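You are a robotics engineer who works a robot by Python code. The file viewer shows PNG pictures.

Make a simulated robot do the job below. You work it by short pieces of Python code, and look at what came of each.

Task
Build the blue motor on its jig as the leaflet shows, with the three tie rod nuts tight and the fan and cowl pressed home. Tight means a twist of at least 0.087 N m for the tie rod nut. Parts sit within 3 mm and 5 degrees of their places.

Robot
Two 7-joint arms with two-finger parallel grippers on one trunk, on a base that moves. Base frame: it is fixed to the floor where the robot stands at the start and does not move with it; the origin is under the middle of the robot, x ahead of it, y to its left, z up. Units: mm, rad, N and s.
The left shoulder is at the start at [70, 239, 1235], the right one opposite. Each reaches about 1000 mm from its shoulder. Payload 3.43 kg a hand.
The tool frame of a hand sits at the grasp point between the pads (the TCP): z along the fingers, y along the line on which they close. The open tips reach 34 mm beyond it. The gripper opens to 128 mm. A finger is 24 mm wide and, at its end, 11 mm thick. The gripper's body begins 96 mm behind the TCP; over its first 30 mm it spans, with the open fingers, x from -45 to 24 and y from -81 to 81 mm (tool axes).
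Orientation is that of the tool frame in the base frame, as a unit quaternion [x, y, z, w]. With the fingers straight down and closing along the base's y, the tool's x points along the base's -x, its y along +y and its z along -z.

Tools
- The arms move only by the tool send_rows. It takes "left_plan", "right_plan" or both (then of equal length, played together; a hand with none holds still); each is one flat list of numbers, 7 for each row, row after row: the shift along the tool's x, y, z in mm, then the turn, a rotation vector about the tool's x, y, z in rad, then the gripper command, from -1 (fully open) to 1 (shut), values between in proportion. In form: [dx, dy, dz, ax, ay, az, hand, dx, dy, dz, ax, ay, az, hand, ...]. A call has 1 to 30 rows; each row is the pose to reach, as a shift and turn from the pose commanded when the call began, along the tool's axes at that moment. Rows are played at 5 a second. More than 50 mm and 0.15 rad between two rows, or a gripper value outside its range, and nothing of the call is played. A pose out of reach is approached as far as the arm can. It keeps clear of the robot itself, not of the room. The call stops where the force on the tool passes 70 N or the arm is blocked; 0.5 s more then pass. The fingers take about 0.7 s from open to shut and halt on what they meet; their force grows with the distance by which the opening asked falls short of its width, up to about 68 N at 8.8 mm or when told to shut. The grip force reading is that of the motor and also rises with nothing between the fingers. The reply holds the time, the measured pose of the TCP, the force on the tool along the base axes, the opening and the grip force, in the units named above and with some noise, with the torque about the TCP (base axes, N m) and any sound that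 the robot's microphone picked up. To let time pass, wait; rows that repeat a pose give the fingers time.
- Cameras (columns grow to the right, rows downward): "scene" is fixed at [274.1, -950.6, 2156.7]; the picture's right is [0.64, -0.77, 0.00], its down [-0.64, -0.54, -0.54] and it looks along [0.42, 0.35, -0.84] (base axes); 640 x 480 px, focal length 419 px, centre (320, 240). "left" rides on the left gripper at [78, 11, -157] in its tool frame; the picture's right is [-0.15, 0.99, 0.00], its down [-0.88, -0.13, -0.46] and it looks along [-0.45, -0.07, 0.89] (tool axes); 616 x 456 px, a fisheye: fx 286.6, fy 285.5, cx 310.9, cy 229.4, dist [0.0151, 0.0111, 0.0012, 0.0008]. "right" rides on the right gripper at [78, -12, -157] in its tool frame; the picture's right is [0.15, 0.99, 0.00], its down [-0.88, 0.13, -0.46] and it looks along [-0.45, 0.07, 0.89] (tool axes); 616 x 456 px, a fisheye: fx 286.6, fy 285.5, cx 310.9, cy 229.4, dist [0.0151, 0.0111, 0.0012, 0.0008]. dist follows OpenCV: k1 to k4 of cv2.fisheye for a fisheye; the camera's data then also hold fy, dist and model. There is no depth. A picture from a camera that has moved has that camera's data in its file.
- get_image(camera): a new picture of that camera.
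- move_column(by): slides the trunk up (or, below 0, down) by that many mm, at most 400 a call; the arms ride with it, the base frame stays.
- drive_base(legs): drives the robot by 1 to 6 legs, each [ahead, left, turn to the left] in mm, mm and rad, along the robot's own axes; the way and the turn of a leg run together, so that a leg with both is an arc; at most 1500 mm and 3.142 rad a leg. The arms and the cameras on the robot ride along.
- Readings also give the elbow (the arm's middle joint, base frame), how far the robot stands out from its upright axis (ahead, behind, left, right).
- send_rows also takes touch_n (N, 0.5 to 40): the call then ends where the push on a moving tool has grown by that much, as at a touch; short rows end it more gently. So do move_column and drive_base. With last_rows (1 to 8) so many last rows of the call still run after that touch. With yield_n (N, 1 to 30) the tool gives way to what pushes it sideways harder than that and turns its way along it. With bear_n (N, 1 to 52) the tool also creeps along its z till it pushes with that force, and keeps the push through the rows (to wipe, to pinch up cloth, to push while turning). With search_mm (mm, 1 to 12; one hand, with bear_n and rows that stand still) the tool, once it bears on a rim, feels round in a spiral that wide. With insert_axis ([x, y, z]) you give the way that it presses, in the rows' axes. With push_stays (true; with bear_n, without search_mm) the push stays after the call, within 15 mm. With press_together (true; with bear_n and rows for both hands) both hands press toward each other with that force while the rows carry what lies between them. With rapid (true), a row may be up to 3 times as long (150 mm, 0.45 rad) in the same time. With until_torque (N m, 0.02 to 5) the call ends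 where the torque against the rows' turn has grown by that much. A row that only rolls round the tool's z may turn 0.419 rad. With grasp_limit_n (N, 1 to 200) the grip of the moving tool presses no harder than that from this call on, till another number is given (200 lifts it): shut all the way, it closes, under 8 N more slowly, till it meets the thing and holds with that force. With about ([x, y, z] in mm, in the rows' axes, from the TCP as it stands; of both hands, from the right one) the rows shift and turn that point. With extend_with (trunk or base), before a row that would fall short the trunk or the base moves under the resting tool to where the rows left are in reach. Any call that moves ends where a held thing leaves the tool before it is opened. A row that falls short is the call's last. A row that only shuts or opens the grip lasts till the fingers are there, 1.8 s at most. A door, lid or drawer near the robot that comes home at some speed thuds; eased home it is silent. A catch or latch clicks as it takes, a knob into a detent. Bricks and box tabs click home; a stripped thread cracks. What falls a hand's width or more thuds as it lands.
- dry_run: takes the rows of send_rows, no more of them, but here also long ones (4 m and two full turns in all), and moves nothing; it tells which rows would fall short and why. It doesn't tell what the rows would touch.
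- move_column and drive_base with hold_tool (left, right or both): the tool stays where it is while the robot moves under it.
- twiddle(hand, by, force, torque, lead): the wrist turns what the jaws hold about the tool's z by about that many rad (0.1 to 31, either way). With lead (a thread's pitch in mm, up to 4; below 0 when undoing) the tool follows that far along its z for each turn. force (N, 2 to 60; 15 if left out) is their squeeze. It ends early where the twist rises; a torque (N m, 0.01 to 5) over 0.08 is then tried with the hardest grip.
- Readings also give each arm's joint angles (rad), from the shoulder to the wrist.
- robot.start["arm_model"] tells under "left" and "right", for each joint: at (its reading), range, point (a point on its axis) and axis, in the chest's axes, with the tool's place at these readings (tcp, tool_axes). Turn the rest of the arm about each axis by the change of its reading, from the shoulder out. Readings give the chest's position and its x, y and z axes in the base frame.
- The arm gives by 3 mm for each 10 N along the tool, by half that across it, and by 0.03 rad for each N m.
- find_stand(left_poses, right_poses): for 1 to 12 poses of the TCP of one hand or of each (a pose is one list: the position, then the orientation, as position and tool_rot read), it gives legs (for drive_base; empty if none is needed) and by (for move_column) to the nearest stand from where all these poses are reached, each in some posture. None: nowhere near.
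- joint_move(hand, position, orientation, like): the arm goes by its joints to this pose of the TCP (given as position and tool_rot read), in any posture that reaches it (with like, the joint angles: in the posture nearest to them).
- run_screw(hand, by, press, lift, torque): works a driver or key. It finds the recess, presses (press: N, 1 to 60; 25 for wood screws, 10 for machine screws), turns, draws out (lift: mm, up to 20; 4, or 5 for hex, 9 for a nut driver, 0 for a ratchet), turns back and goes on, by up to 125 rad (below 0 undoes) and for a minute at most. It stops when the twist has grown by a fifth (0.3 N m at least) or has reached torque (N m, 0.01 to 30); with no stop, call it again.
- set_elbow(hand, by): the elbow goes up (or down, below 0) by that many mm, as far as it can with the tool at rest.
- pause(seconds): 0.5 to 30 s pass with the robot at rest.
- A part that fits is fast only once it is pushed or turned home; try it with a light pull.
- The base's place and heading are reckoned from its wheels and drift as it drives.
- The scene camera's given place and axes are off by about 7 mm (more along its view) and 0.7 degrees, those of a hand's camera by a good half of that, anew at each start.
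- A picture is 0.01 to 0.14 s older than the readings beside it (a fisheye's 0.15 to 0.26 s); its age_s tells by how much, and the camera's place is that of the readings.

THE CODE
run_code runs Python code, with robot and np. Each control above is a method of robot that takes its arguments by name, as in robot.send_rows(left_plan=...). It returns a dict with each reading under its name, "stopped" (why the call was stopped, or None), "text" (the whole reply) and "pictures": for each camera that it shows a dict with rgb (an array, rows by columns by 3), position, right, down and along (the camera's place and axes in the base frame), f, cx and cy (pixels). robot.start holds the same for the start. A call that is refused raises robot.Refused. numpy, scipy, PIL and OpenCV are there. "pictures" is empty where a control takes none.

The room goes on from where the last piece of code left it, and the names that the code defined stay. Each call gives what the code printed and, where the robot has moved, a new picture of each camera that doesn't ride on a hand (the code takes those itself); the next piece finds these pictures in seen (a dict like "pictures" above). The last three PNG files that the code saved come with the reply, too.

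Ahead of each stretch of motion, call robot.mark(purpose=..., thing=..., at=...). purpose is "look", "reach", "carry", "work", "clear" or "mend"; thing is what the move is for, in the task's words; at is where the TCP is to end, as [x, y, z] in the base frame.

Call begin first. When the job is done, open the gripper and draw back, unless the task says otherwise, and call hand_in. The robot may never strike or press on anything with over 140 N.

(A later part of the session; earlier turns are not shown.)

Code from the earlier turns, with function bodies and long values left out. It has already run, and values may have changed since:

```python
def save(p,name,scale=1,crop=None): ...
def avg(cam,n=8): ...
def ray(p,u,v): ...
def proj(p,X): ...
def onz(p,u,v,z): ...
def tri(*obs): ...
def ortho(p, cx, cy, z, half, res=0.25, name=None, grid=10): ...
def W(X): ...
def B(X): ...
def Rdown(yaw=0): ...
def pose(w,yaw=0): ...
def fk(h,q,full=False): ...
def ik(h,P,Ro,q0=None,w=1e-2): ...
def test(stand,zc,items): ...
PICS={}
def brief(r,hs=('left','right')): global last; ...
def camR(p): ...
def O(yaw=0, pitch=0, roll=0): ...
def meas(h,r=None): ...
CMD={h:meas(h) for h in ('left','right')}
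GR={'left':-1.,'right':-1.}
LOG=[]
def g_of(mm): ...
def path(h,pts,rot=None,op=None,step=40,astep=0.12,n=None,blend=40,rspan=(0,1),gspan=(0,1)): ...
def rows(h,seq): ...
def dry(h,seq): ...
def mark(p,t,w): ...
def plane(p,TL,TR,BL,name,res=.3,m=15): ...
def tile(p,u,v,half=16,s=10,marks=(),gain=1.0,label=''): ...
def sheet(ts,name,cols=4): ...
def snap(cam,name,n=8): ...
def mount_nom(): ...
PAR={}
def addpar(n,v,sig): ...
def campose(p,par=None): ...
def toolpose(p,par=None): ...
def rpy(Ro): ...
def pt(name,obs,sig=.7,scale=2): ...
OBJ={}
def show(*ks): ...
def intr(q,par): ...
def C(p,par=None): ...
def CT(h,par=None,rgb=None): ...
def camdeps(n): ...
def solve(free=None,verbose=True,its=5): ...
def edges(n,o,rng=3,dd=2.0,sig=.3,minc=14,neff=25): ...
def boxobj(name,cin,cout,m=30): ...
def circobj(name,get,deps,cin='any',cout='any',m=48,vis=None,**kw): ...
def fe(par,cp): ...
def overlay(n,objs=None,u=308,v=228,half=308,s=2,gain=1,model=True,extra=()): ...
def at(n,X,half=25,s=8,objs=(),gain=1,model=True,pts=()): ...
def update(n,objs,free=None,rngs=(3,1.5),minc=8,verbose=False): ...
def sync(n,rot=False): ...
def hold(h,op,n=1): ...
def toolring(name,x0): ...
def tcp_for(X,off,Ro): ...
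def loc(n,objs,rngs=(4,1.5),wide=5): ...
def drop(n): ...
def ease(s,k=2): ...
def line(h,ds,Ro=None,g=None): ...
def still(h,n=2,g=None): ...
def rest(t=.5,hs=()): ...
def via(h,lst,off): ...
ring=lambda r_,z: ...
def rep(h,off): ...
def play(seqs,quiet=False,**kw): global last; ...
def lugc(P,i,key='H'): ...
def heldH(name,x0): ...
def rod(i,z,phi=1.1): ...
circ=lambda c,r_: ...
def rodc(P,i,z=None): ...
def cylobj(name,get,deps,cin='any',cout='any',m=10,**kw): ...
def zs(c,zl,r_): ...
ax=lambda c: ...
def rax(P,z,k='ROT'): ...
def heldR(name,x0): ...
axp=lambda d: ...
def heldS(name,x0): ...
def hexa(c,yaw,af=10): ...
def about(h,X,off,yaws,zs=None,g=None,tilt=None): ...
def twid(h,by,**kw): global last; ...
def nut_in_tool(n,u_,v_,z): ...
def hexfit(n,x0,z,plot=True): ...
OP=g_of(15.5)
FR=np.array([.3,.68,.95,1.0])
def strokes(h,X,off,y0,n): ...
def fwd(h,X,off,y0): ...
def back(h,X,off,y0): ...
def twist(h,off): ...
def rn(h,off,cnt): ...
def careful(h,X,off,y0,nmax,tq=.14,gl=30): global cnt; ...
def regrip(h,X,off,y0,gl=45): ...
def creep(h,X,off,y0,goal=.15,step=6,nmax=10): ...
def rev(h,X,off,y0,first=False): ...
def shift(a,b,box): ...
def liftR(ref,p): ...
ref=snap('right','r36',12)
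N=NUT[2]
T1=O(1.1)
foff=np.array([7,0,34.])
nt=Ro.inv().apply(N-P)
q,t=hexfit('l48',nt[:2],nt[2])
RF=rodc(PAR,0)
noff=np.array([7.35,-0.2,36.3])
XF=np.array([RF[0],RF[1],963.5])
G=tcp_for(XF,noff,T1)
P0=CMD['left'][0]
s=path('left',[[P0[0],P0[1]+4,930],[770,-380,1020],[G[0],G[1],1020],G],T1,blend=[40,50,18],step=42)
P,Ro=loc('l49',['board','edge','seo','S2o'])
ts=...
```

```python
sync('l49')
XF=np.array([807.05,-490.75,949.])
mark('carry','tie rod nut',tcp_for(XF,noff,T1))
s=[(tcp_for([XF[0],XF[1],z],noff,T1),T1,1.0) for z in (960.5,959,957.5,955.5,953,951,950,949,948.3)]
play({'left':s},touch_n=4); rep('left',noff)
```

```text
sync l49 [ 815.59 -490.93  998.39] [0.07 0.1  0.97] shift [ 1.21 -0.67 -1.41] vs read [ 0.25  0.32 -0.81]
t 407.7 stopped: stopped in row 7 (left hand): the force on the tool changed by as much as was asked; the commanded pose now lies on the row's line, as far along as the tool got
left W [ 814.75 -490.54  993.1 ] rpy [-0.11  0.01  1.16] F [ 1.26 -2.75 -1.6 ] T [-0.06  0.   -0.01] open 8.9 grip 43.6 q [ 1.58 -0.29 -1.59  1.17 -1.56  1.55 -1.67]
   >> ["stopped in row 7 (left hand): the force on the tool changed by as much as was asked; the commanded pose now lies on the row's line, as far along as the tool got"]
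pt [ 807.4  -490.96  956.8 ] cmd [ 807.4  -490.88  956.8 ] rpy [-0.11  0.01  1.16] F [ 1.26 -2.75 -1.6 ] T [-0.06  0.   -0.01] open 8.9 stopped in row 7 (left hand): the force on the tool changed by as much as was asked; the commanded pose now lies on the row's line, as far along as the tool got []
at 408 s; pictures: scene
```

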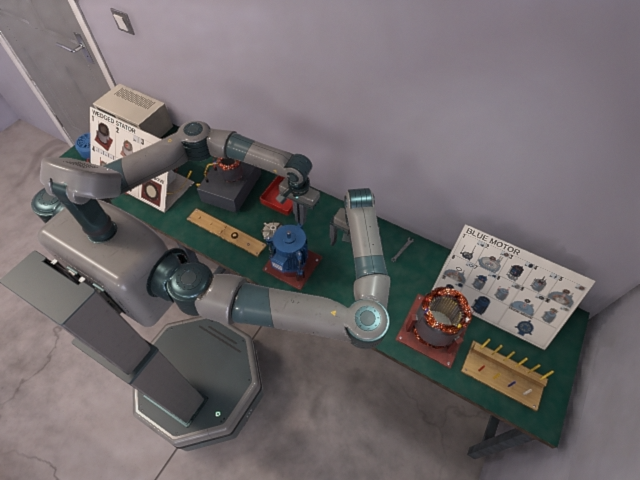

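```python
play({'left':line('left',[[.2,-.5,-.3],[.25,-.6,-1.5],[.25,-.6,-3],[.25,-.6,-4.5],[.25,-.6,-5.5],[.25,-.6,-6.5],[.25,-.6,-7.3],[.25,-.6,-8]])},touch_n=5); rep('left',noff)
```

```text
t 410.0 stopped: stopped in row 8 (left hand): the force on the tool changed by as much as was asked; the commanded pose now lies on the row's line, as far along as the tool got
left W [ 816.28 -490.5   987.3 ] rpy [-0.11  0.01  1.16] F [ 0.06 -0.82  0.3 ] T [-0.01  0.01  0.  ] open 8.9 grip 43.6 q [ 1.57 -0.29 -1.59  1.16 -1.56  1.54 -1.68]
   >> ["stopped in row 8 (left hand): the force on the tool changed by as much as was asked; the commanded pose now lies on the row's line, as far along as the tool got"]
pt [ 808.93 -490.92  951.  ] cmd [ 808.93 -490.84  951.  ] rpy [-0.11  0.01  1.16] F [ 0.06 -0.82  0.3 ] T [-0.01  0.01  0.  ] open 8.9 stopped in row 8 (left hand): the force on the tool changed by as much as was asked; the commanded pose now lies on the row's line, as far along as the tool got []
at 410 s; pictures: scene
```

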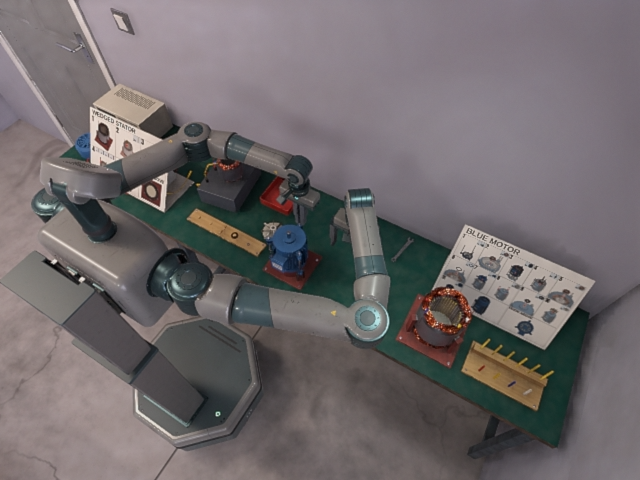

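```python
snap('left','l50',8); P,Ro=loc('l50',['board','edge','seo','S2o'])
print('nut bottom',P+Ro.apply(noff), 'rod',RF)
snap('right','r39',8); print(liftR(ref,PICS['r39']))
ts=[at('l50',RF,20,14,pts=[circ(RF,3),hexa(P+Ro.apply(noff-[0,0,5.3]),1)],gain=1.4),at('r39',RF,20,14,pts=[circ(RF,3)],gain=1.5)]
sheet(ts,'a.png',2)
for r in LOG[-60:]: print(r['time_s'],(r['stopped'] or '')[:40],r.get('left_opening'),end=' | ')
```

```text
l50 {'board': 45, 'edge': 74, 'seo': 25, 'S2o': 53}
l50 by picture [ 815.23 -491.04  985.43] [-0.02  0.04  0.99] age 0.245
nut bottom [ 807.86 -491.38  949.14] rod [ 807.04 -490.6   957.81]
[-0.05  0.  ]
254.8  9.4 | 258.0  9.1 | 261.3  9.8 | 264.5  9.2 | 267.7  9.7 | 271.4  9.0 | 274.6  9.6 | 277.4  9.7 | 280.6  9.2 | 283.9  9.6 | 287.1  9.1 | 290.4  9.6 | 292.4  9.2 | 294.7  9.2 | 296.5  9.6 | 298.6  9.6 | 300.6  9.3 | 302.8  9.2 | 304.9  9.7 | 307.7  10.7 | 309.7  11.1 | 311.9  9.0 | 314.3  9.5 | 316.9  10.4 | 319.5  9.6 | 322.5  10.4 | 324.5  10.5 | 326.9  9.1 | 328.9  11.1 | 330.2  11.2 | 331.4  9.3 | 334.4  9.2 | 336.7  9.2 | 337.6  9.2 | 338.5  9.2 | 339.4  9.2 | 340.3  9.2 | 341.2  9.2 | 342.1  9.2 | 343.0  9.2 | 344.0  9.2 | 344.9  9.2 | 345.7  9.2 | 352.4  9.2 | 360.0  9.2 | 367.6  9.2 | 375.6  9.3 | 381.2  9.3 | 387.3  9.3 | 390.2  9.3 | 394.0  9.3 | 396.4  17.0 | 399.1  20.3 | 399.6  20.3 | 400.8  20.3 | 402.3  8.9 | 405.3  8.9 | 405.9  8.9 | 407.7 stopped in row 7 (left hand): the force  8.9 | 410.0 stopped in row 8 (left hand): the force  8.9 |
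at 410 s; pictures: a.png
```

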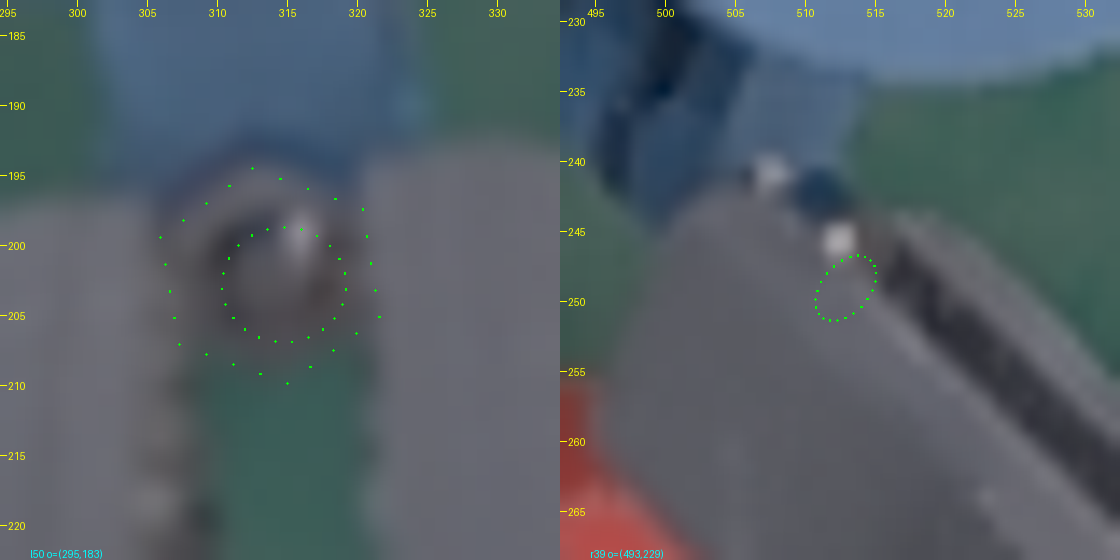

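```python
sync('l50'); CMD['left']=(CMD['left'][0]+[0,0,.3],CMD['left'][1])
XnF=np.array([807.4,-490.95,947.9]); foff=np.array([7.2,0,34.]); yF=31.
def fwdz(h,X,off,y0,dz): return about(h,X,off,[y0]+list(y0-60*FR),[X[2]]+list(X[2]-dz*FR),g=1.0)
def backz(h,X,off,y0,z0): return about(h,X,off,[y0-60]+list(y0-60+60*FR),[z0]+list(z0+(X[2]-z0)*FR),g=OP)
mark('work','tie rod nut',tcp_for(XnF,foff,O(yF-60)))
z0=CMD['left'][0][2]-34
s=about('left',XnF,foff,[-8,-22,-29,-29],[z0-.5,z0-.8,z0-.9,z0-.9],g=1.0)
s+=backz('left',XnF+[0,0,.6],foff,yF,z0-.9)+fwdz('left',XnF+[0,0,.6],foff,yF,.6)
play({'left':s},quiet=True,rapid=True,grasp_limit_n=30); cnt=1.5; rn('left',foff,cnt)
snap('right','r40',8); refF=PICS['r40']; print(liftR(ref,refF))
snap('left','l51',6); P,Ro=loc('l51',['board','edge','seo','S2o']); print(P+Ro.apply(foff))
sheet([at('l51',RF,25,12,pts=[circ(RF,3)],gain=1.4),at('r40',RF,25,12,pts=[circ(RF,3)],gain=1.5)],'a.png',2)
```

```text
sync l50 [ 815.23 -491.04  985.43] [-0.02  0.04  0.99] shift [-1.04 -0.54 -1.87] vs read [-1.04 -0.54 -1.87]
1.5 t 413.9 pt [ 806.6  -490.83  949.8 ] yaw -29.0 F [-0.51  1.2  -0.3 ] twist -0.024 open 9.1 grip 38.3 
[ 0.   -0.05]
l51 {'board': 8, 'edge': 131, 'seo': 0, 'S2o': 45}
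l51 by picture [ 812.75 -494.54  981.63] [  0.16   0.15 -28.42] age 0.226
[ 806.38 -490.99  947.65]
at 414 s; pictures: scene, a.png
```

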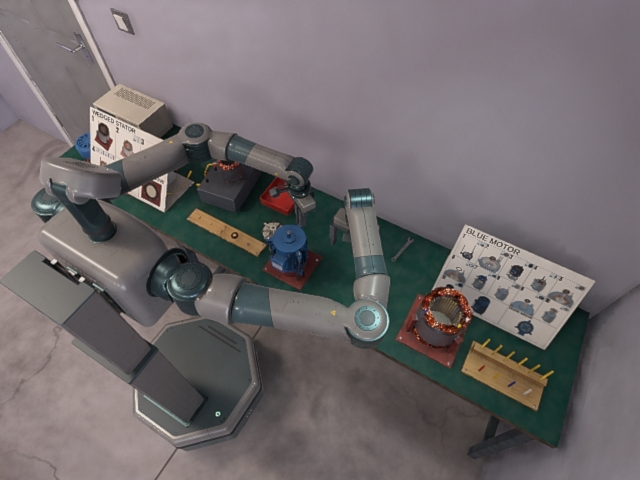

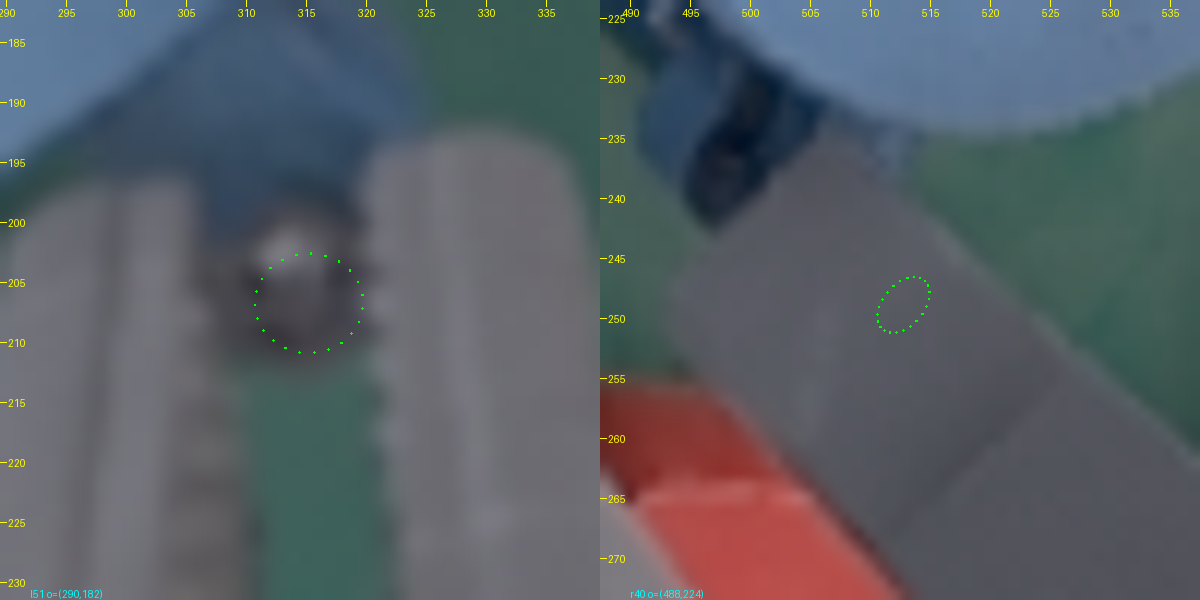

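```python
XnF=np.array([807.8,-490.85,947.9])
def strokes(h,X,off,y0,n,dz=.3,gl=30):
    global cnt
    s=[]
    for k in range(n): s+=backz(h,X+[0,0,dz],off,y0,X[2])+fwdz(h,X+[0,0,dz],off,y0,dz)
    r=play({h:s},quiet=True,rapid=True,grasp_limit_n=gl); cnt+=n; rn(h,off,cnt); return r
for k in range(5):
    r=strokes('left',XnF,foff,yF,3)
    snap('right','r41',6); lf=liftR(refF,PICS['r41']); print('   lift',lf)
    if r['stopped'] or twist('left',foff)>.08 or np.abs(lf).max()>.5: break
snap('left','l52',6); P,Ro=loc('l52',['board','edge','seo','S2o']); print(P+Ro.apply(foff))
sheet([at('l52',RF,25,12,pts=[circ(RF,3)],gain=1.4),at('r41',AX_ if 'AX_' in globals() else [735.5,-492.4,945],75,4,gain=1.2)],'a.png',2)
```

```text
4.5 t 421.7 pt [ 807.29 -490.71  949.39] yaw -29.1 F [ 1.97 -1.55  0.1 ] twist 0.037 open 9.0 grip 43.2 
   lift [-0.2  -0.35]
7.5 t 429.6 pt [ 806.65 -490.54  949.7 ] yaw -29.0 F [0.61 1.21 0.1 ] twist -0.030 open 9.0 grip 42.5 
   lift [0.5 0.1]
10.5 t 437.4 pt [ 806.85 -490.67  949.87] yaw -28.9 F [ 2.79 -0.27  0.4 ] twist 0.098 open 9.0 grip 42.9 
   lift [-0.2  -0.45]
l52 {'board': 6, 'edge': 131, 'seo': 0, 'S2o': 44}
l52 by picture [ 813.28 -494.84  981.82] [  0.12  -0.09 -28.36] age 0.239
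[ 807.03 -491.38  947.81]
at 437 s; pictures: scene, a.png
```

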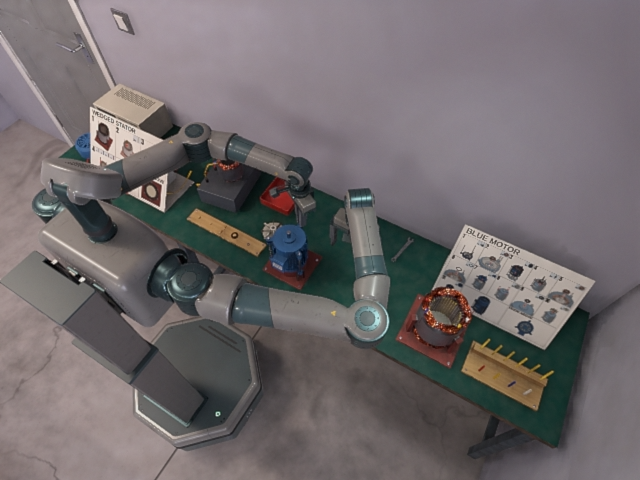

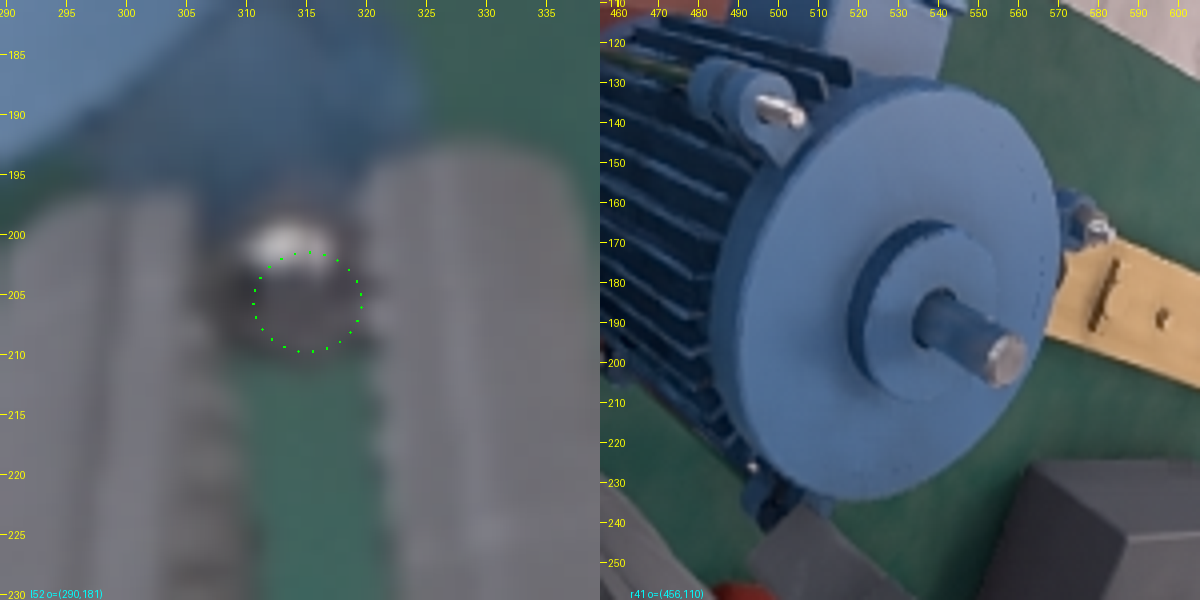

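```python
r=rest(.5); rn('left',foff,cnt); print(r['text'])
snap('right','r41',6); print(liftR(refF,PICS['r41']),liftR(ref,PICS['r41']))
```

```text
t 437.9 stopped: None
10.5 t 437.9 pt [ 806.85 -490.67  949.87] yaw -28.9 F [ 2.46 -1.03 -0.2 ] twist -0.018 open 9.0 grip 42.7 
time_s: 437.9
left_position: [884.2, -351.2, 983.9]
left_tool_rot: [0.167, 0.986, 0.0, 0.002]
left_wrist_force: [2.6, -0.6, -0.2]
left_mean force: [2.65, -0.6, 0.69]
left_ft_torque: [-0.06, -0.02, -0.02]
left_opening: 9.0
left_grip_force: 42.7
left_joint angles: [1.581, -0.298, -1.609, 1.161, -1.552, 1.532, -2.194]
left_elbow: [750.8, -35.1, 1232.4]
right_position: [879.8, -579.8, 1035.1]
right_tool_rot: [-0.086, 0.996, 0.0, 0.003]
right_wrist_force: [0.0, -0.1, 0.5]
right_mean force: [0.07, -0.11, 0.13]
right_ft_torque: [-0.01, 0.01, -0.01]
right_opening: 127.9
right_grip_force: 0.1
right_joint angles: [1.573, 1.325, -1.445, 1.96, 1.613, -1.681, 0.639]
right_elbow: [619.4, -800.1, 1234.3]
trunk travel left (down, up): [-713.0, 227.0]
robot x, y, heading: [302.8, -201.5, 0.177]
stands out: [598.0, 299.0, 311.0, 725.0]
chest position: [308.5, -200.0, 1230.0]
chest axes: [[0.9847, 0.1742, -0.004], [-0.1742, 0.9847, 0.003], [0.0045, -0.0023, 1.0]]
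[-0.15 -0.35] [0.1 0.1]
at 438 s; pictures: scene
```

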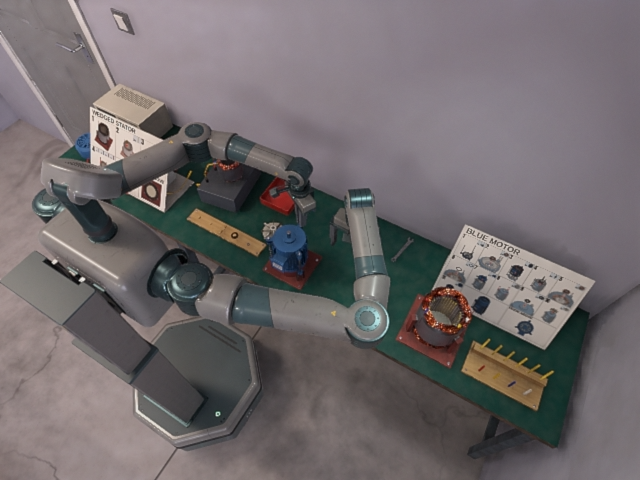

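```python
XnF=np.array([808.0,-490.95,947.7])
for n in (3,3,2):
    r=strokes('left',XnF,foff,yF,n,dz=.2)
    snap('right','r41',6); lf=liftR(ref,PICS['r41']); print('   lift',lf)
    if r['stopped'] or twist('left',foff)>.1 or np.abs(lf).max()>.9 or last['left_opening']>9.5: break
snap('left','l53',6); P,Ro=loc('l53',['board','edge','seo','S2o']); print(P+Ro.apply(foff))
sheet([at('l53',RF,25,12,pts=[circ(RF,3)],gain=1.4),at('r41',[735.5,-492.4,945],75,4,gain=1.2)],'a.png',2)
```

```text
13.5 t 445.7 pt [ 806.97 -490.78  948.99] yaw -28.9 F [ 2.66 -0.45  0.7 ] twist -0.004 open 9.0 grip 43.2 
   lift [0.15 0.  ]
16.5 t 453.5 pt [ 807.26 -490.98  948.9 ] yaw -29.0 F [ 1.44 -2.27 -0.2 ] twist 0.001 open 9.0 grip 43.1 
   lift [0.25 0.1 ]
18.5 t 459.0 pt [ 806.92 -490.81  948.71] yaw -29.0 F [ 0.87 -0.86 -0.1 ] twist 0.018 open 9.0 grip 43.0 
   lift [0.25 0.1 ]
l53 {'board': 7, 'edge': 129, 'seo': 0, 'S2o': 44}
l53 by picture [ 813.62 -494.93  980.64] [ -0.14   0.27 -28.64] age 0.232
[ 807.13 -491.47  946.67]
at 459 s; pictures: scene, a.png
```

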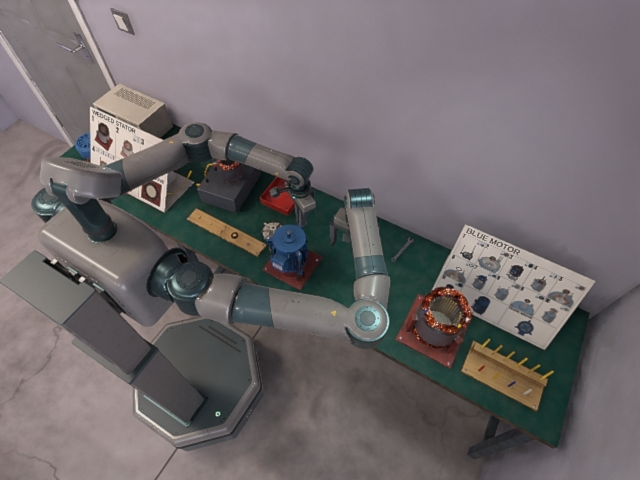

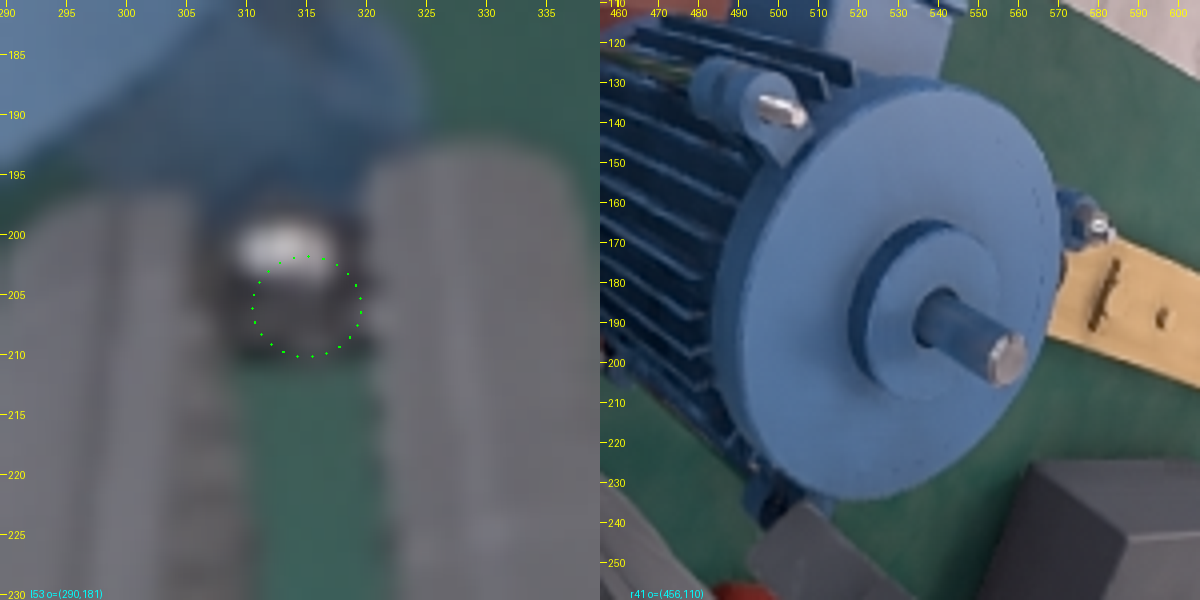

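```python
XnF=np.array([808.0,-490.95,948.1])
for k in range(6):
    hit=careful('left',XnF,foff,yF,1,tq=.14,gl=30)
    snap('right','r41',6); lf=liftR(ref,PICS['r41']); print('   lift',lf)
    if hit or np.abs(lf).max()>.9 or last['left_opening']>9.6: break
snap('left','l54',6); P,Ro=loc('l54',['board','edge','seo','S2o']); print(P+Ro.apply(foff))
sheet([at('l54',RF,25,12,pts=[circ(RF,3)],gain=1.4),at('r41',[735.5,-492.4,945],75,4,gain=1.2)],'a.png',2)
```

```text
9.2 | 19.5 t 462.7 pt [ 805.42 -490.7   948.11] yaw -28.9 F [-0.03  1.63 -0.4 ] twist 0.020 open 9.1 grip 44.0 
   lift [0.15 0.1 ]
9.1 | 20.5 t 466.9 pt [ 807.3  -490.87  948.67] yaw -29.0 F [ 4.01 -0.27 -0.2 ] twist 0.012 open 9.1 grip 41.9 
   lift [0.45 0.05]
9.1 | 21.5 t 471.2 pt [ 808.08 -490.54  947.87] yaw -28.9 F [ 2.48 -1.54  0.8 ] twist 0.019 open 9.0 grip 44.0 
   lift [0.15 0.05]
9.1 | 22.5 t 475.4 pt [ 806.55 -489.79  949.46] yaw -28.9 F [-0.09 -1.1   0.7 ] twist 0.023 open 9.1 grip 41.0 
   lift [0.15 0.  ]
9.1 | 23.5 t 479.6 pt [ 807.99 -491.38  948.64] yaw -29.0 F [ 2.79 -1.49 -0.9 ] twist 0.020 open 9.1 grip 41.6 
   lift [0.35 0.05]
9.1 | 24.5 t 483.9 pt [ 807.42 -491.24  948.06] yaw -29.0 F [ 3.43 -3.12  0.4 ] twist -0.008 open 9.1 grip 39.6 
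   lift [0.25 0.05]
l54 {'board': 7, 'edge': 130, 'seo': 0, 'S2o': 45}
l54 by picture [ 814.17 -495.23  980.98] [  0.04  -0.21 -28.4 ] age 0.232
[ 807.96 -491.84  946.95]
at 484 s; pictures: scene, a.png
```

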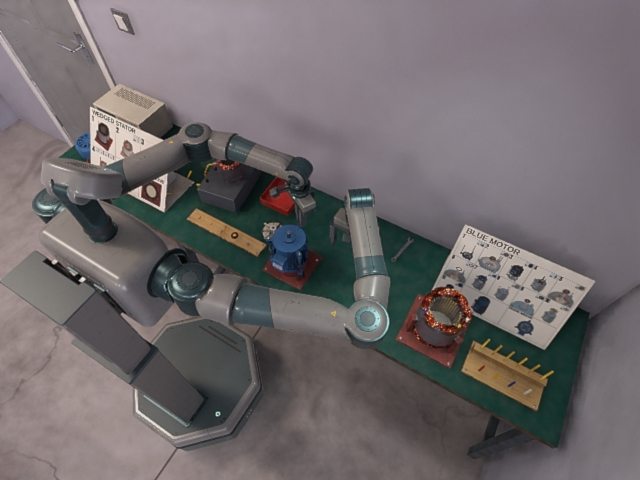

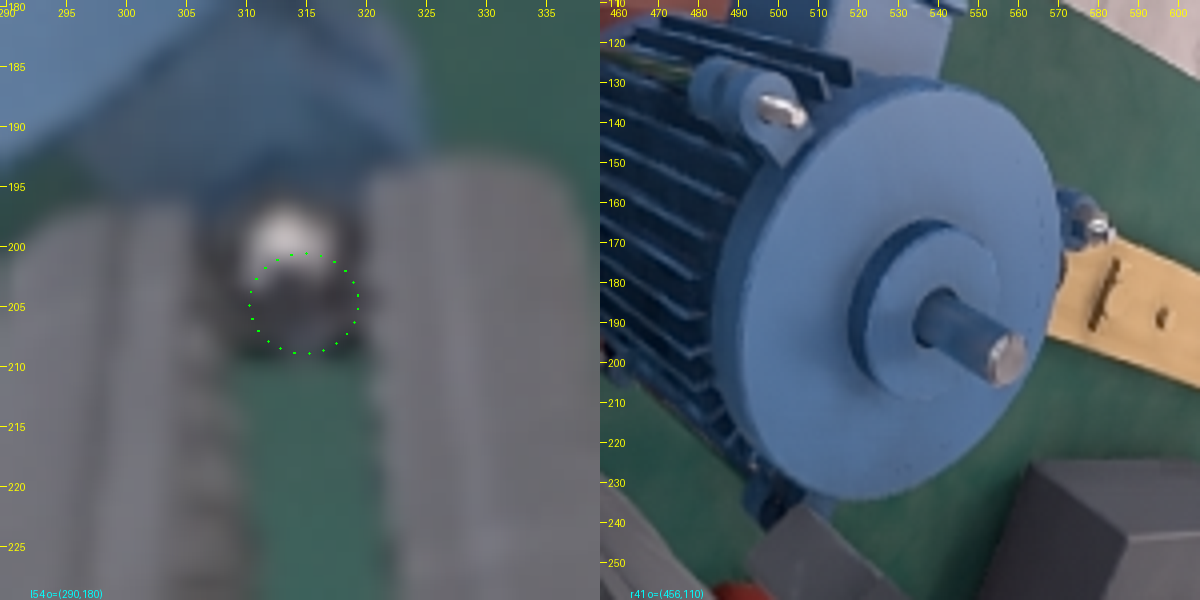

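```python
XnF=np.array([807.7,-490.8,948.2])
for k in range(5):
    hit=careful('left',XnF,foff,yF,1,tq=.14,gl=30)
    snap('right','r41',6); lf=liftR(ref,PICS['r41']); print('   lift',lf)
    if hit or np.abs(lf).max()>.9 or last['left_opening']>9.6: break
snap('left','l54',6); P,Ro=loc('l54',['board','edge','seo','S2o']); print(P+Ro.apply(foff))
sheet([at('l54',RF,25,12,pts=[circ(RF,3)],gain=1.4),at('r41',[735.5,-492.4,945],75,4,gain=1.2)],'a.png',2)
```

```text
9.3 | 25.5 t 489.0 pt [ 807.47 -490.59  949.27] yaw -28.7 F [ 3.53 -0.09  0.9 ] twist 0.012 open 9.3 grip 26.9 
   lift [0.1  0.05]
9.4 | 26.5 t 492.7 pt [ 806.22 -489.45  949.26] yaw -29.0 F [ 2.13 -2.39 -0.4 ] twist 0.003 open 9.1 grip 43.0 
   lift [0.2  0.05]
9.1 | 27.5 t 497.1 pt [ 806.37 -489.49  948.62] yaw -29.0 F [-1.16  1.52 -0.1 ] twist 0.015 open 9.1 grip 40.2 
   lift [0.2 0. ]
9.1 | 28.5 t 501.3 pt [ 806.65 -490.3   948.99] yaw -29.1 F [ 0.49 -0.08  0.1 ] twist 0.011 open 9.1 grip 38.8 
   lift [ 0.15 -0.1 ]
9.1 | 29.5 t 505.5 pt [ 805.6  -489.39  950.  ] yaw -28.9 F [-0.58 -0.41  1.6 ] twist 0.035 open 9.1 grip 40.2 
   lift [ 0.15 -0.1 ]
l54 {'board': 8, 'edge': 131, 'seo': 0, 'S2o': 46}
l54 by picture [ 812.65 -494.59  981.18] [ -0.11   0.1  -28.28] age 0.232
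[ 806.23 -491.21  947.19]
at 506 s; pictures: scene, a.png
```

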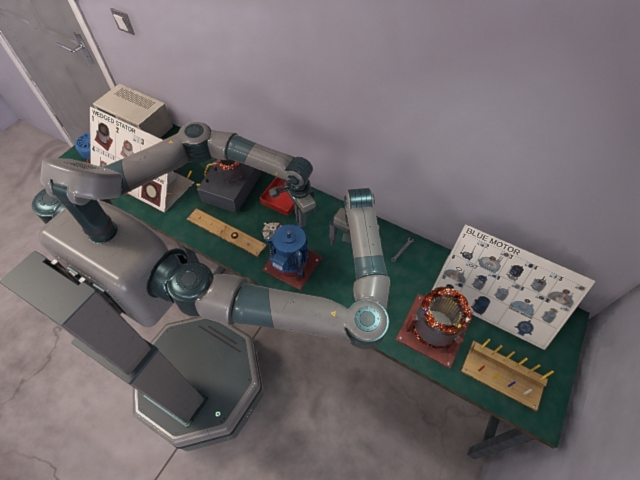

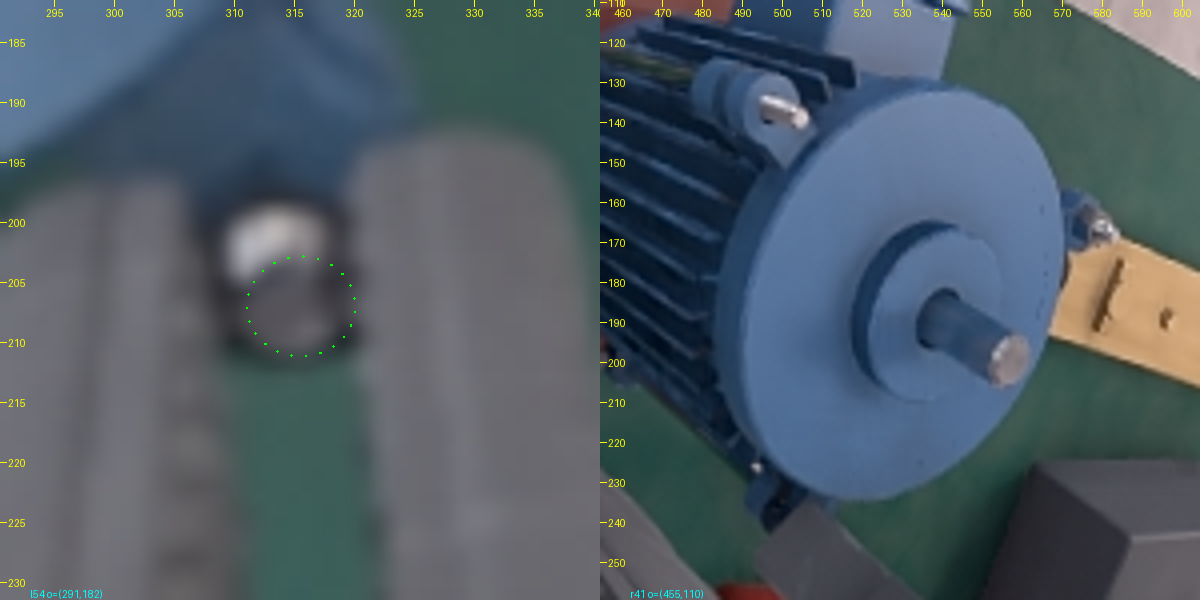

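```python
def tl(n,X,half,s,pts=(),lo=15,hi=130):
    p=dict(PICS[n]); p['rgb']=np.clip((p['rgb']-lo)/(hi-lo),0,1)*255; uv=proj(C(n),X)
    return tile(p,uv[0],uv[1],half,s,[proj(C(n),q) for q in pts],1.3,n)
snap('left','l54',24); loc('l54',['board','edge','seo','S2o'])
ts=[]
for n,z in(('l50',954.6),('l51',954.4),('l52',953),('l53',951.6),('l54',950)):
    ts.append(tl(n,RF-[0,0,7],15,11))
for n,z in(('l50',954.6),('l51',954.4),('l52',953),('l53',951.6),('l54',950)):
    y=rpy(toolpose(n)[1])[2]; c=RF+[-.2,-.7,0]
    ts.append(tl(n,RF-[0,0,7],15,11,[circ(c,3),hexa([c[0],c[1],z],y)]))
sheet(ts,'a.png',5)
```

```text
l54 {'board': 7, 'edge': 131, 'seo': 0, 'S2o': 45}
l54 by picture [ 812.67 -494.59  981.21] [ -0.1    0.09 -28.29] age 0.232
at 506 s; pictures: a.png
```

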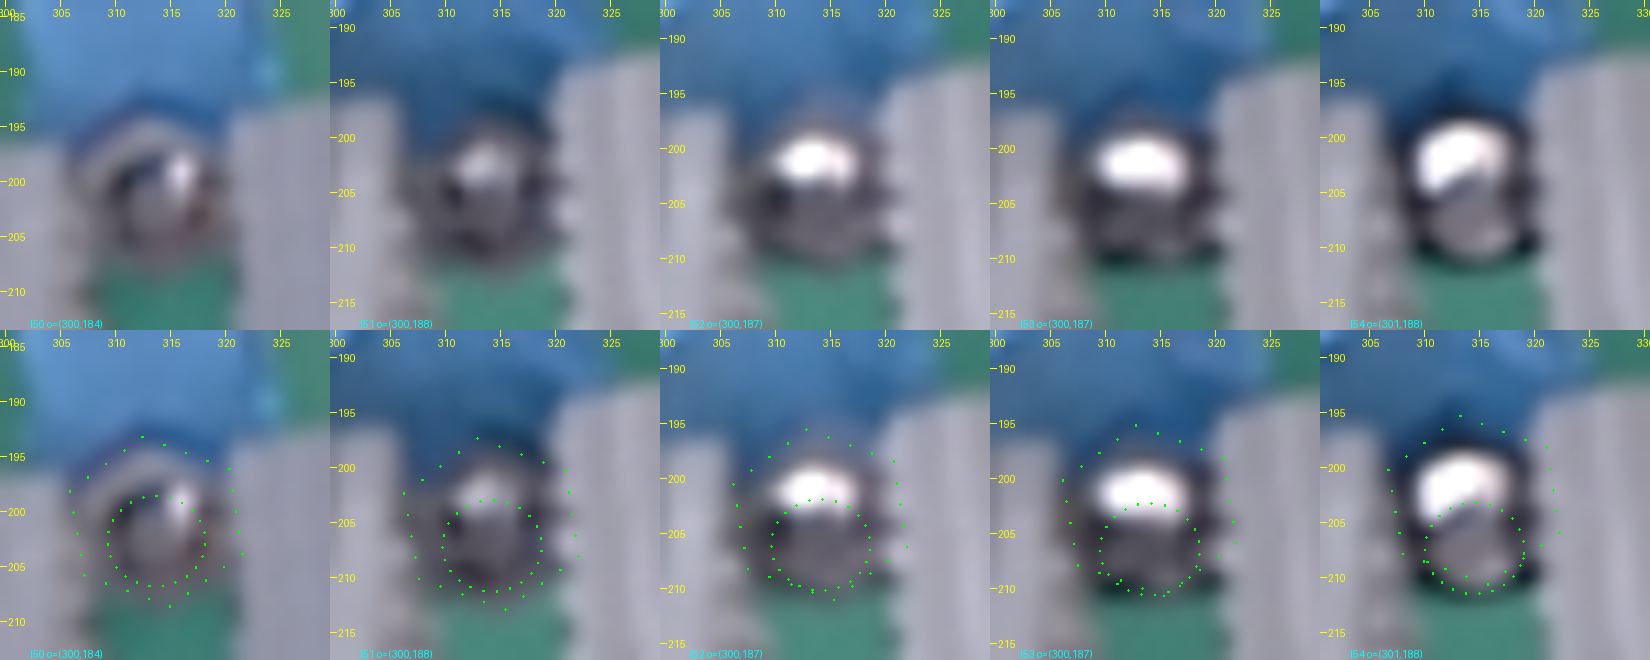

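```python
XnF=np.array([808.3,-491.1,948.0])
for k in range(5):
    hit=careful('left',XnF,foff,yF,1,tq=.14,gl=30)
    snap('right','r41',6); lf=liftR(ref,PICS['r41']); print('   lift',lf)
    if hit or np.abs(lf).max()>.9 or last['left_opening']>9.6: break
snap('left','l55',12); P,Ro=loc('l55',['board','edge','seo','S2o']); print(P+Ro.apply(foff))
sheet([at('l55',RF,25,12,pts=[circ(RF,3)],gain=1.4),at('r41',[735.5,-492.4,945],75,4,gain=1.2)],'a.png',2)
```

```text
9.1 | 30.5 t 510.1 pt [ 807.46 -491.41  947.73] yaw -28.9 F [-2.02  0.65  0.2 ] twist 0.127 open 9.1 grip 41.4 
   lift [0.2 0. ]
l55 {'board': 7, 'edge': 130, 'seo': 0, 'S2o': 47}
l55 by picture [ 813.07 -494.79  980.23] [ -0.09   0.28 -28.31] age 0.222
[ 806.56 -491.34  946.27]
at 510 s; pictures: scene, a.png
```

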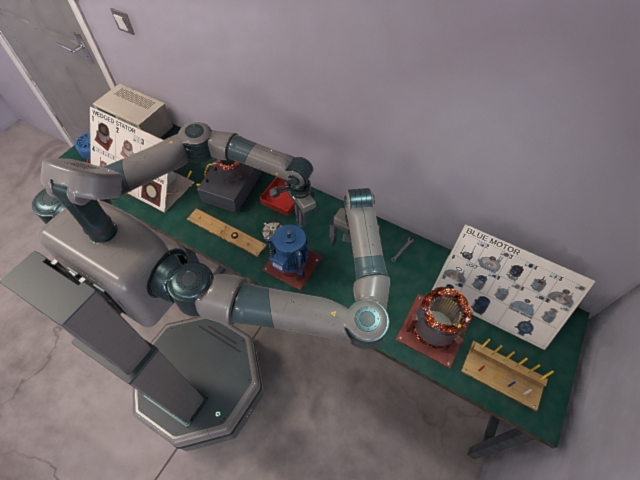

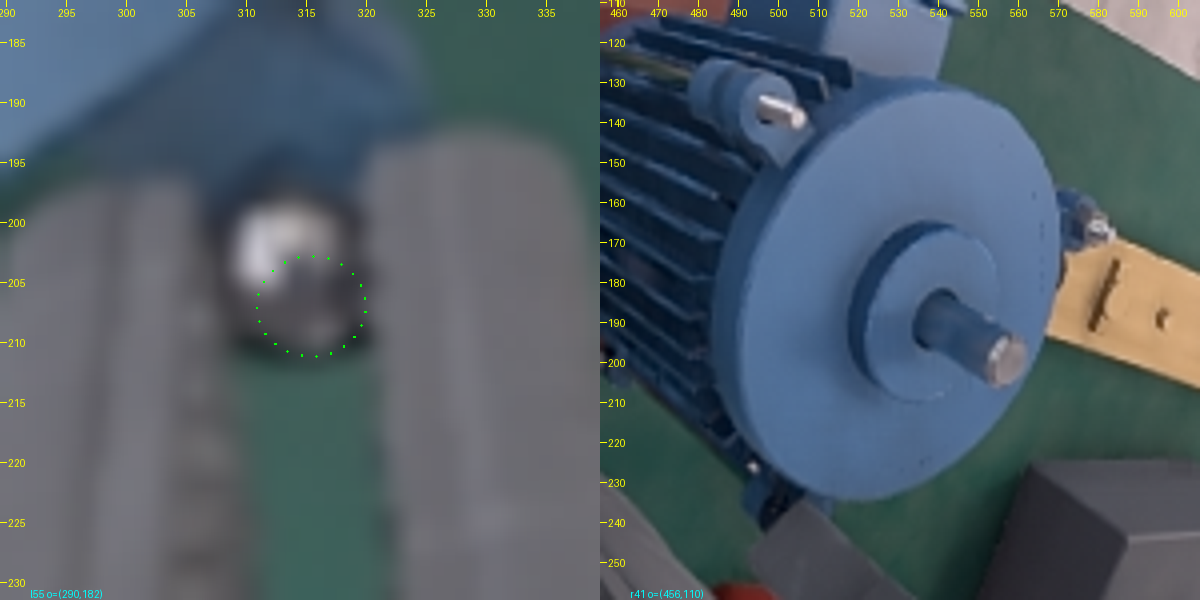

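```python
for k in range(2): rest(.5); rn('left',foff,cnt)
```

```text
t 510.6 stopped: None
30.5 t 510.6 pt [ 807.56 -491.3   947.72] yaw -28.9 F [-0.84 -0.16  0.8 ] twist 0.083 open 9.1 grip 41.8 
t 511.1 stopped: None
30.5 t 511.1 pt [ 807.54 -491.37  947.71] yaw -28.9 F [-1.07  0.28  0.7 ] twist 0.031 open 9.1 grip 41.5
at 511 s; pictures: scene
```

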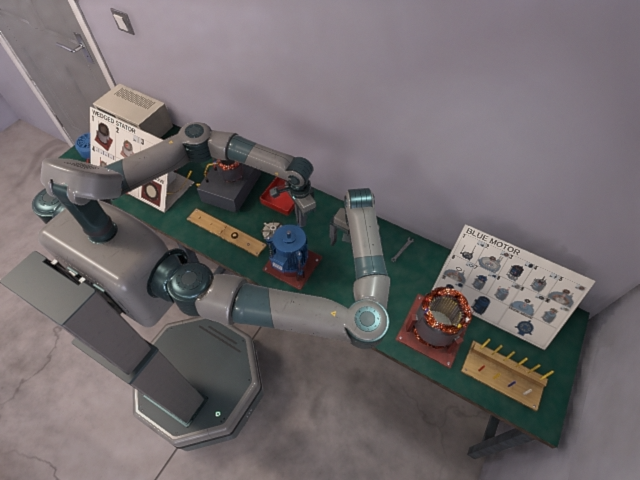

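```python
XnF=np.array([808.2,-491.0,948.5])
regrip('left',XnF,foff,yF,gl=45)
for k in range(1,9):
    r=play({'left':about('left',XnF,foff,[yF-7.5*(k-.5),yF-7.5*k],g=1.0)},quiet=True); rn('left',foff,k)
    snap('right','r41',6); lf=liftR(ref,PICS['r41']); print('   lift',lf)
    if twist('left',foff)>.16 or r['stopped'] or np.abs(lf).max()>.8: break
```

```text
grip t 513.1 pt [ 807.92 -490.8   948.62] yaw 31.2 F [-0.   -1.22 -0.2 ] twist 0.092 open 9.1 grip 43.7 
1 t 514.0 pt [ 806.87 -490.74  949.23] yaw 23.8 F [0.58 1.02 0.3 ] twist 0.145 open 9.1 grip 44.1 
   lift [ 0.15 -0.05]
2 t 515.2 pt [ 807.   -490.55  950.21] yaw 16.5 F [-0.41 -1.25  0.8 ] twist 0.152 open 9.2 grip 44.4 
   lift [ 0.15 -0.05]
3 t 516.0 pt [ 806.21 -490.97  950.13] yaw 9.3 F [ 0.28 -0.76  0.1 ] twist 0.214 open 9.1 grip 44.2 
   lift [0.2 0. ]
at 516 s; pictures: scene
```

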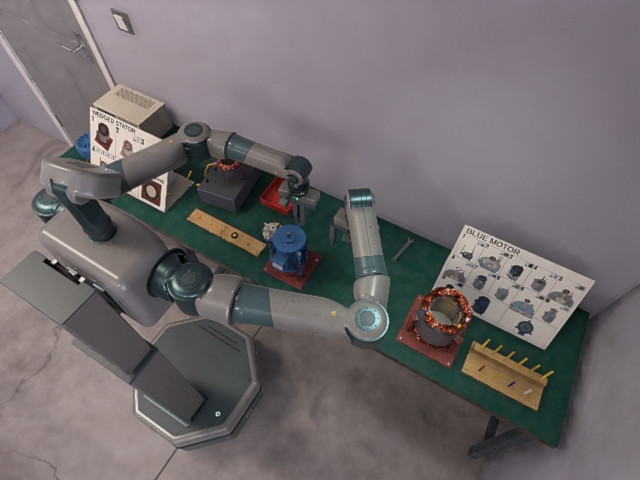

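```python
snap('left','l56',8); loc('l56',['board','edge','seo','S2o']); sync('l56')
XnL=np.array([698.0,-430.7,947.9]); soff=np.array([-7.,0,34]); yL=-26.
G=tcp_for(XnL+[0,0,13],soff,O(yL)); P0=CMD['left'][0]
mark('reach','tie rod nut',tcp_for(XnL,soff,O(yL)))
GR['left']=OP
s=still('left',1,OP)+path('left',[P0+[0,0,26],[770,-420,1010],G+[0,0,13],G],O(yL),blend=[12,50,12],step=30,rspan=(.15,.85))
play({'left':ease(s)})
rest(.5)
snap('left','l57',8); P,Ro=loc('l57',['board','edge','plate','seo','S2o']); print(P+Ro.apply(soff))
RL=rodc(PAR,1)
sheet([at('l57',RL,25,14,pts=[circ(RL,3),hexa([RL[0],RL[1],950],yL)],gain=1.4)],'a.png',2); save(PICS['l57'],'b.png',1.3)
```

```text
l56 {'board': 42, 'edge': 50, 'seo': 16, 'S2o': 52}
l56 by picture [ 814.19 -490.7   982.5 ] [ 0.06 -0.06  9.71] age 0.242
sync l56 [ 814.19 -490.7   982.5 ] [ 0.06 -0.06  9.71] shift [-1.13 -0.76  0.  ] vs read [ 0.74 -0.88 -1.6 ]
t 519.1 stopped: None
left W [ 690.22 -425.81  996.4 ] rpy [ -0.11  -0.02 -25.95] F [ 0.26  0.36 -0.6 ] T [0.   0.01 0.  ] open 15.2 grip 0.1 q [ 1.6  -0.13 -1.59  1.75 -1.55  1.54 -1.72]
t 519.6 stopped: None
l57 {'board': 56, 'edge': 172, 'plate': 4, 'seo': 26, 'S2o': 11}
l57 by picture [ 690.54 -424.32  995.84] [ -0.34  -0.07 -26.07] age 0.244
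[ 696.78 -427.59  961.85]
at 520 s; pictures: scene, a.png, b.png
```

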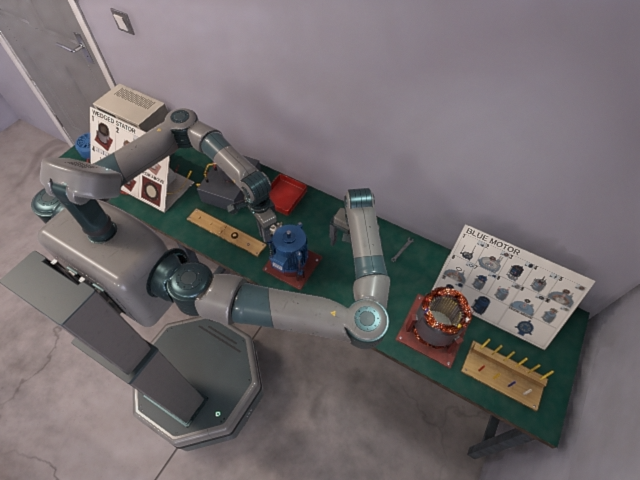

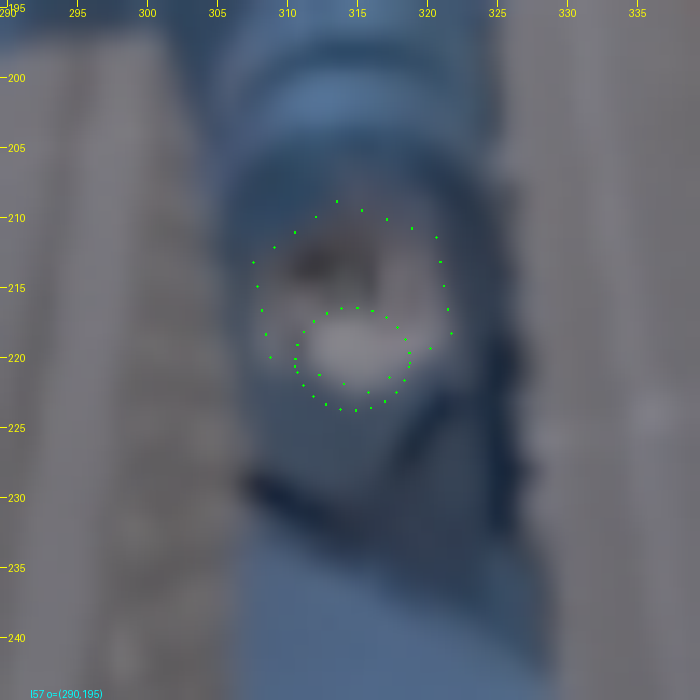

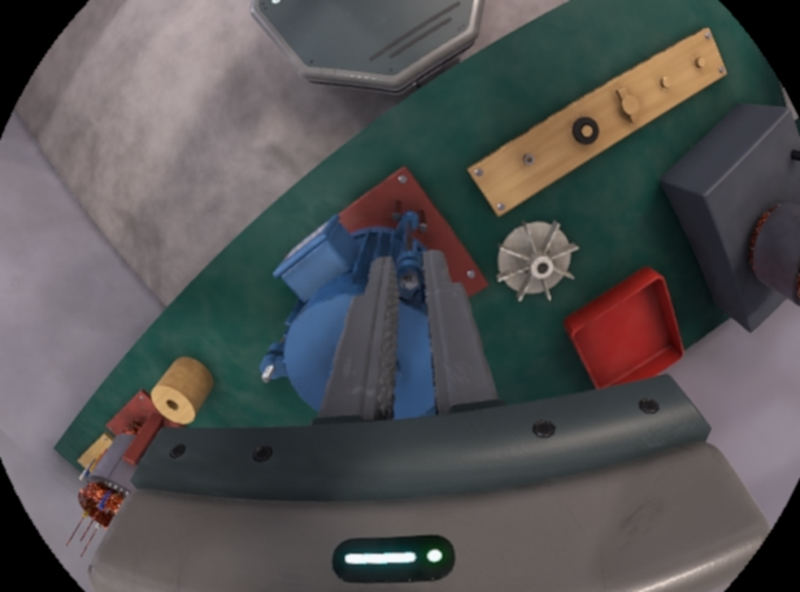

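```python
sync('l57')
XnL=np.array([697.8,-430.5,948.0])
s=about('left',XnL,soff,[yL]*5,[960.5,958,954,950,948.0],g=OP)
r=play({'left':ease(s,1)},touch_n=5); rep('left',soff)
if not r['stopped']:
    mark('work','tie rod nut',tcp_for(XnL,soff,O(yL-60)))
    play({'left':still('left',1,1.0)},quiet=True,grasp_limit_n=45); rn('left',soff,'grip')
    for k in range(1,7):
        r=play({'left':about('left',XnL,soff,[yL-10*(k-.5),yL-10*k],g=1.0)},quiet=True); rn('left',soff,k)
        snap('right','r41',6); lf=liftR(ref,PICS['r41']); print('   lift',lf)
        if twist('left',soff)>.18 or r['stopped'] or np.abs(lf).max()>1.2 or last['left_opening']>9.8: break
snap('left','l58',8)
sheet([tile(PICS['l58'],315,222,25,12,gain=1.4),at('r41',[735.5,-492.4,945],75,4,gain=1.2)],'a.png',2)
```

```text
sync l57 [ 690.54 -424.32  995.84] [ -0.34  -0.07 -26.07] shift [-1.17  3.31  0.94] vs read [-0.01  1.34 -0.46]
t 521.3 stopped: None
left W [ 691.15 -428.09  982.3 ] rpy [ -0.11  -0.02 -25.95] F [ 0.11 -0.53  0.1 ] T [ 0.   -0.03  0.01] open 15.2 grip 0.1 q [ 1.58 -0.14 -1.61  1.74 -1.57  1.53 -1.73]
pt [ 697.42 -431.22  948.3 ] cmd [ 697.8 -430.5  948. ] rpy [ -0.11  -0.02 -25.95] F [ 0.11 -0.53  0.1 ] T [ 0.   -0.03  0.01] open 15.2  []
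grip t 521.9 pt [ 698.66 -430.55  947.4 ] yaw -26.0 F [0.35 3.29 0.3 ] twist -0.020 open 8.8 grip 43.6 
1 t 523.1 pt [ 698.76 -432.24  948.  ] yaw -35.8 F [-0.03  1.63  0.1 ] twist 0.081 open 8.8 grip 42.7 
   lift [ 0.05 -0.25]
2 t 524.1 pt [ 698.38 -431.4   947.7 ] yaw -45.6 F [1.42 2.4  0.4 ] twist 0.111 open 8.8 grip 42.1 
   lift [-0.05 -0.25]
3 t 525.0 pt [ 697.3  -432.53  947.36] yaw -55.4 F [ 0.67  2.73 -0.4 ] twist 0.066 open 8.8 grip 42.5 
   lift [ 0.   -0.25]
4 t 525.9 pt [ 697.56 -432.58  948.18] yaw -65.8 F [-2.2   0.78  0.2 ] twist 0.072 open 8.8 grip 43.0 
   lift [ 0.   -0.25]
5 t 526.9 pt [ 697.29 -432.44  947.67] yaw -75.5 F [-0.73  4.08 -0.5 ] twist 0.138 open 8.8 grip 42.8 
   lift [0.45 0.  ]
6 t 527.7 pt [ 698.53 -432.5   947.4 ] yaw -85.5 F [-1.84  0.51  0.5 ] twist 0.173 open 8.8 grip 43.4 
   lift [ 0.1 -0.2]
at 528 s; pictures: scene, a.png
```

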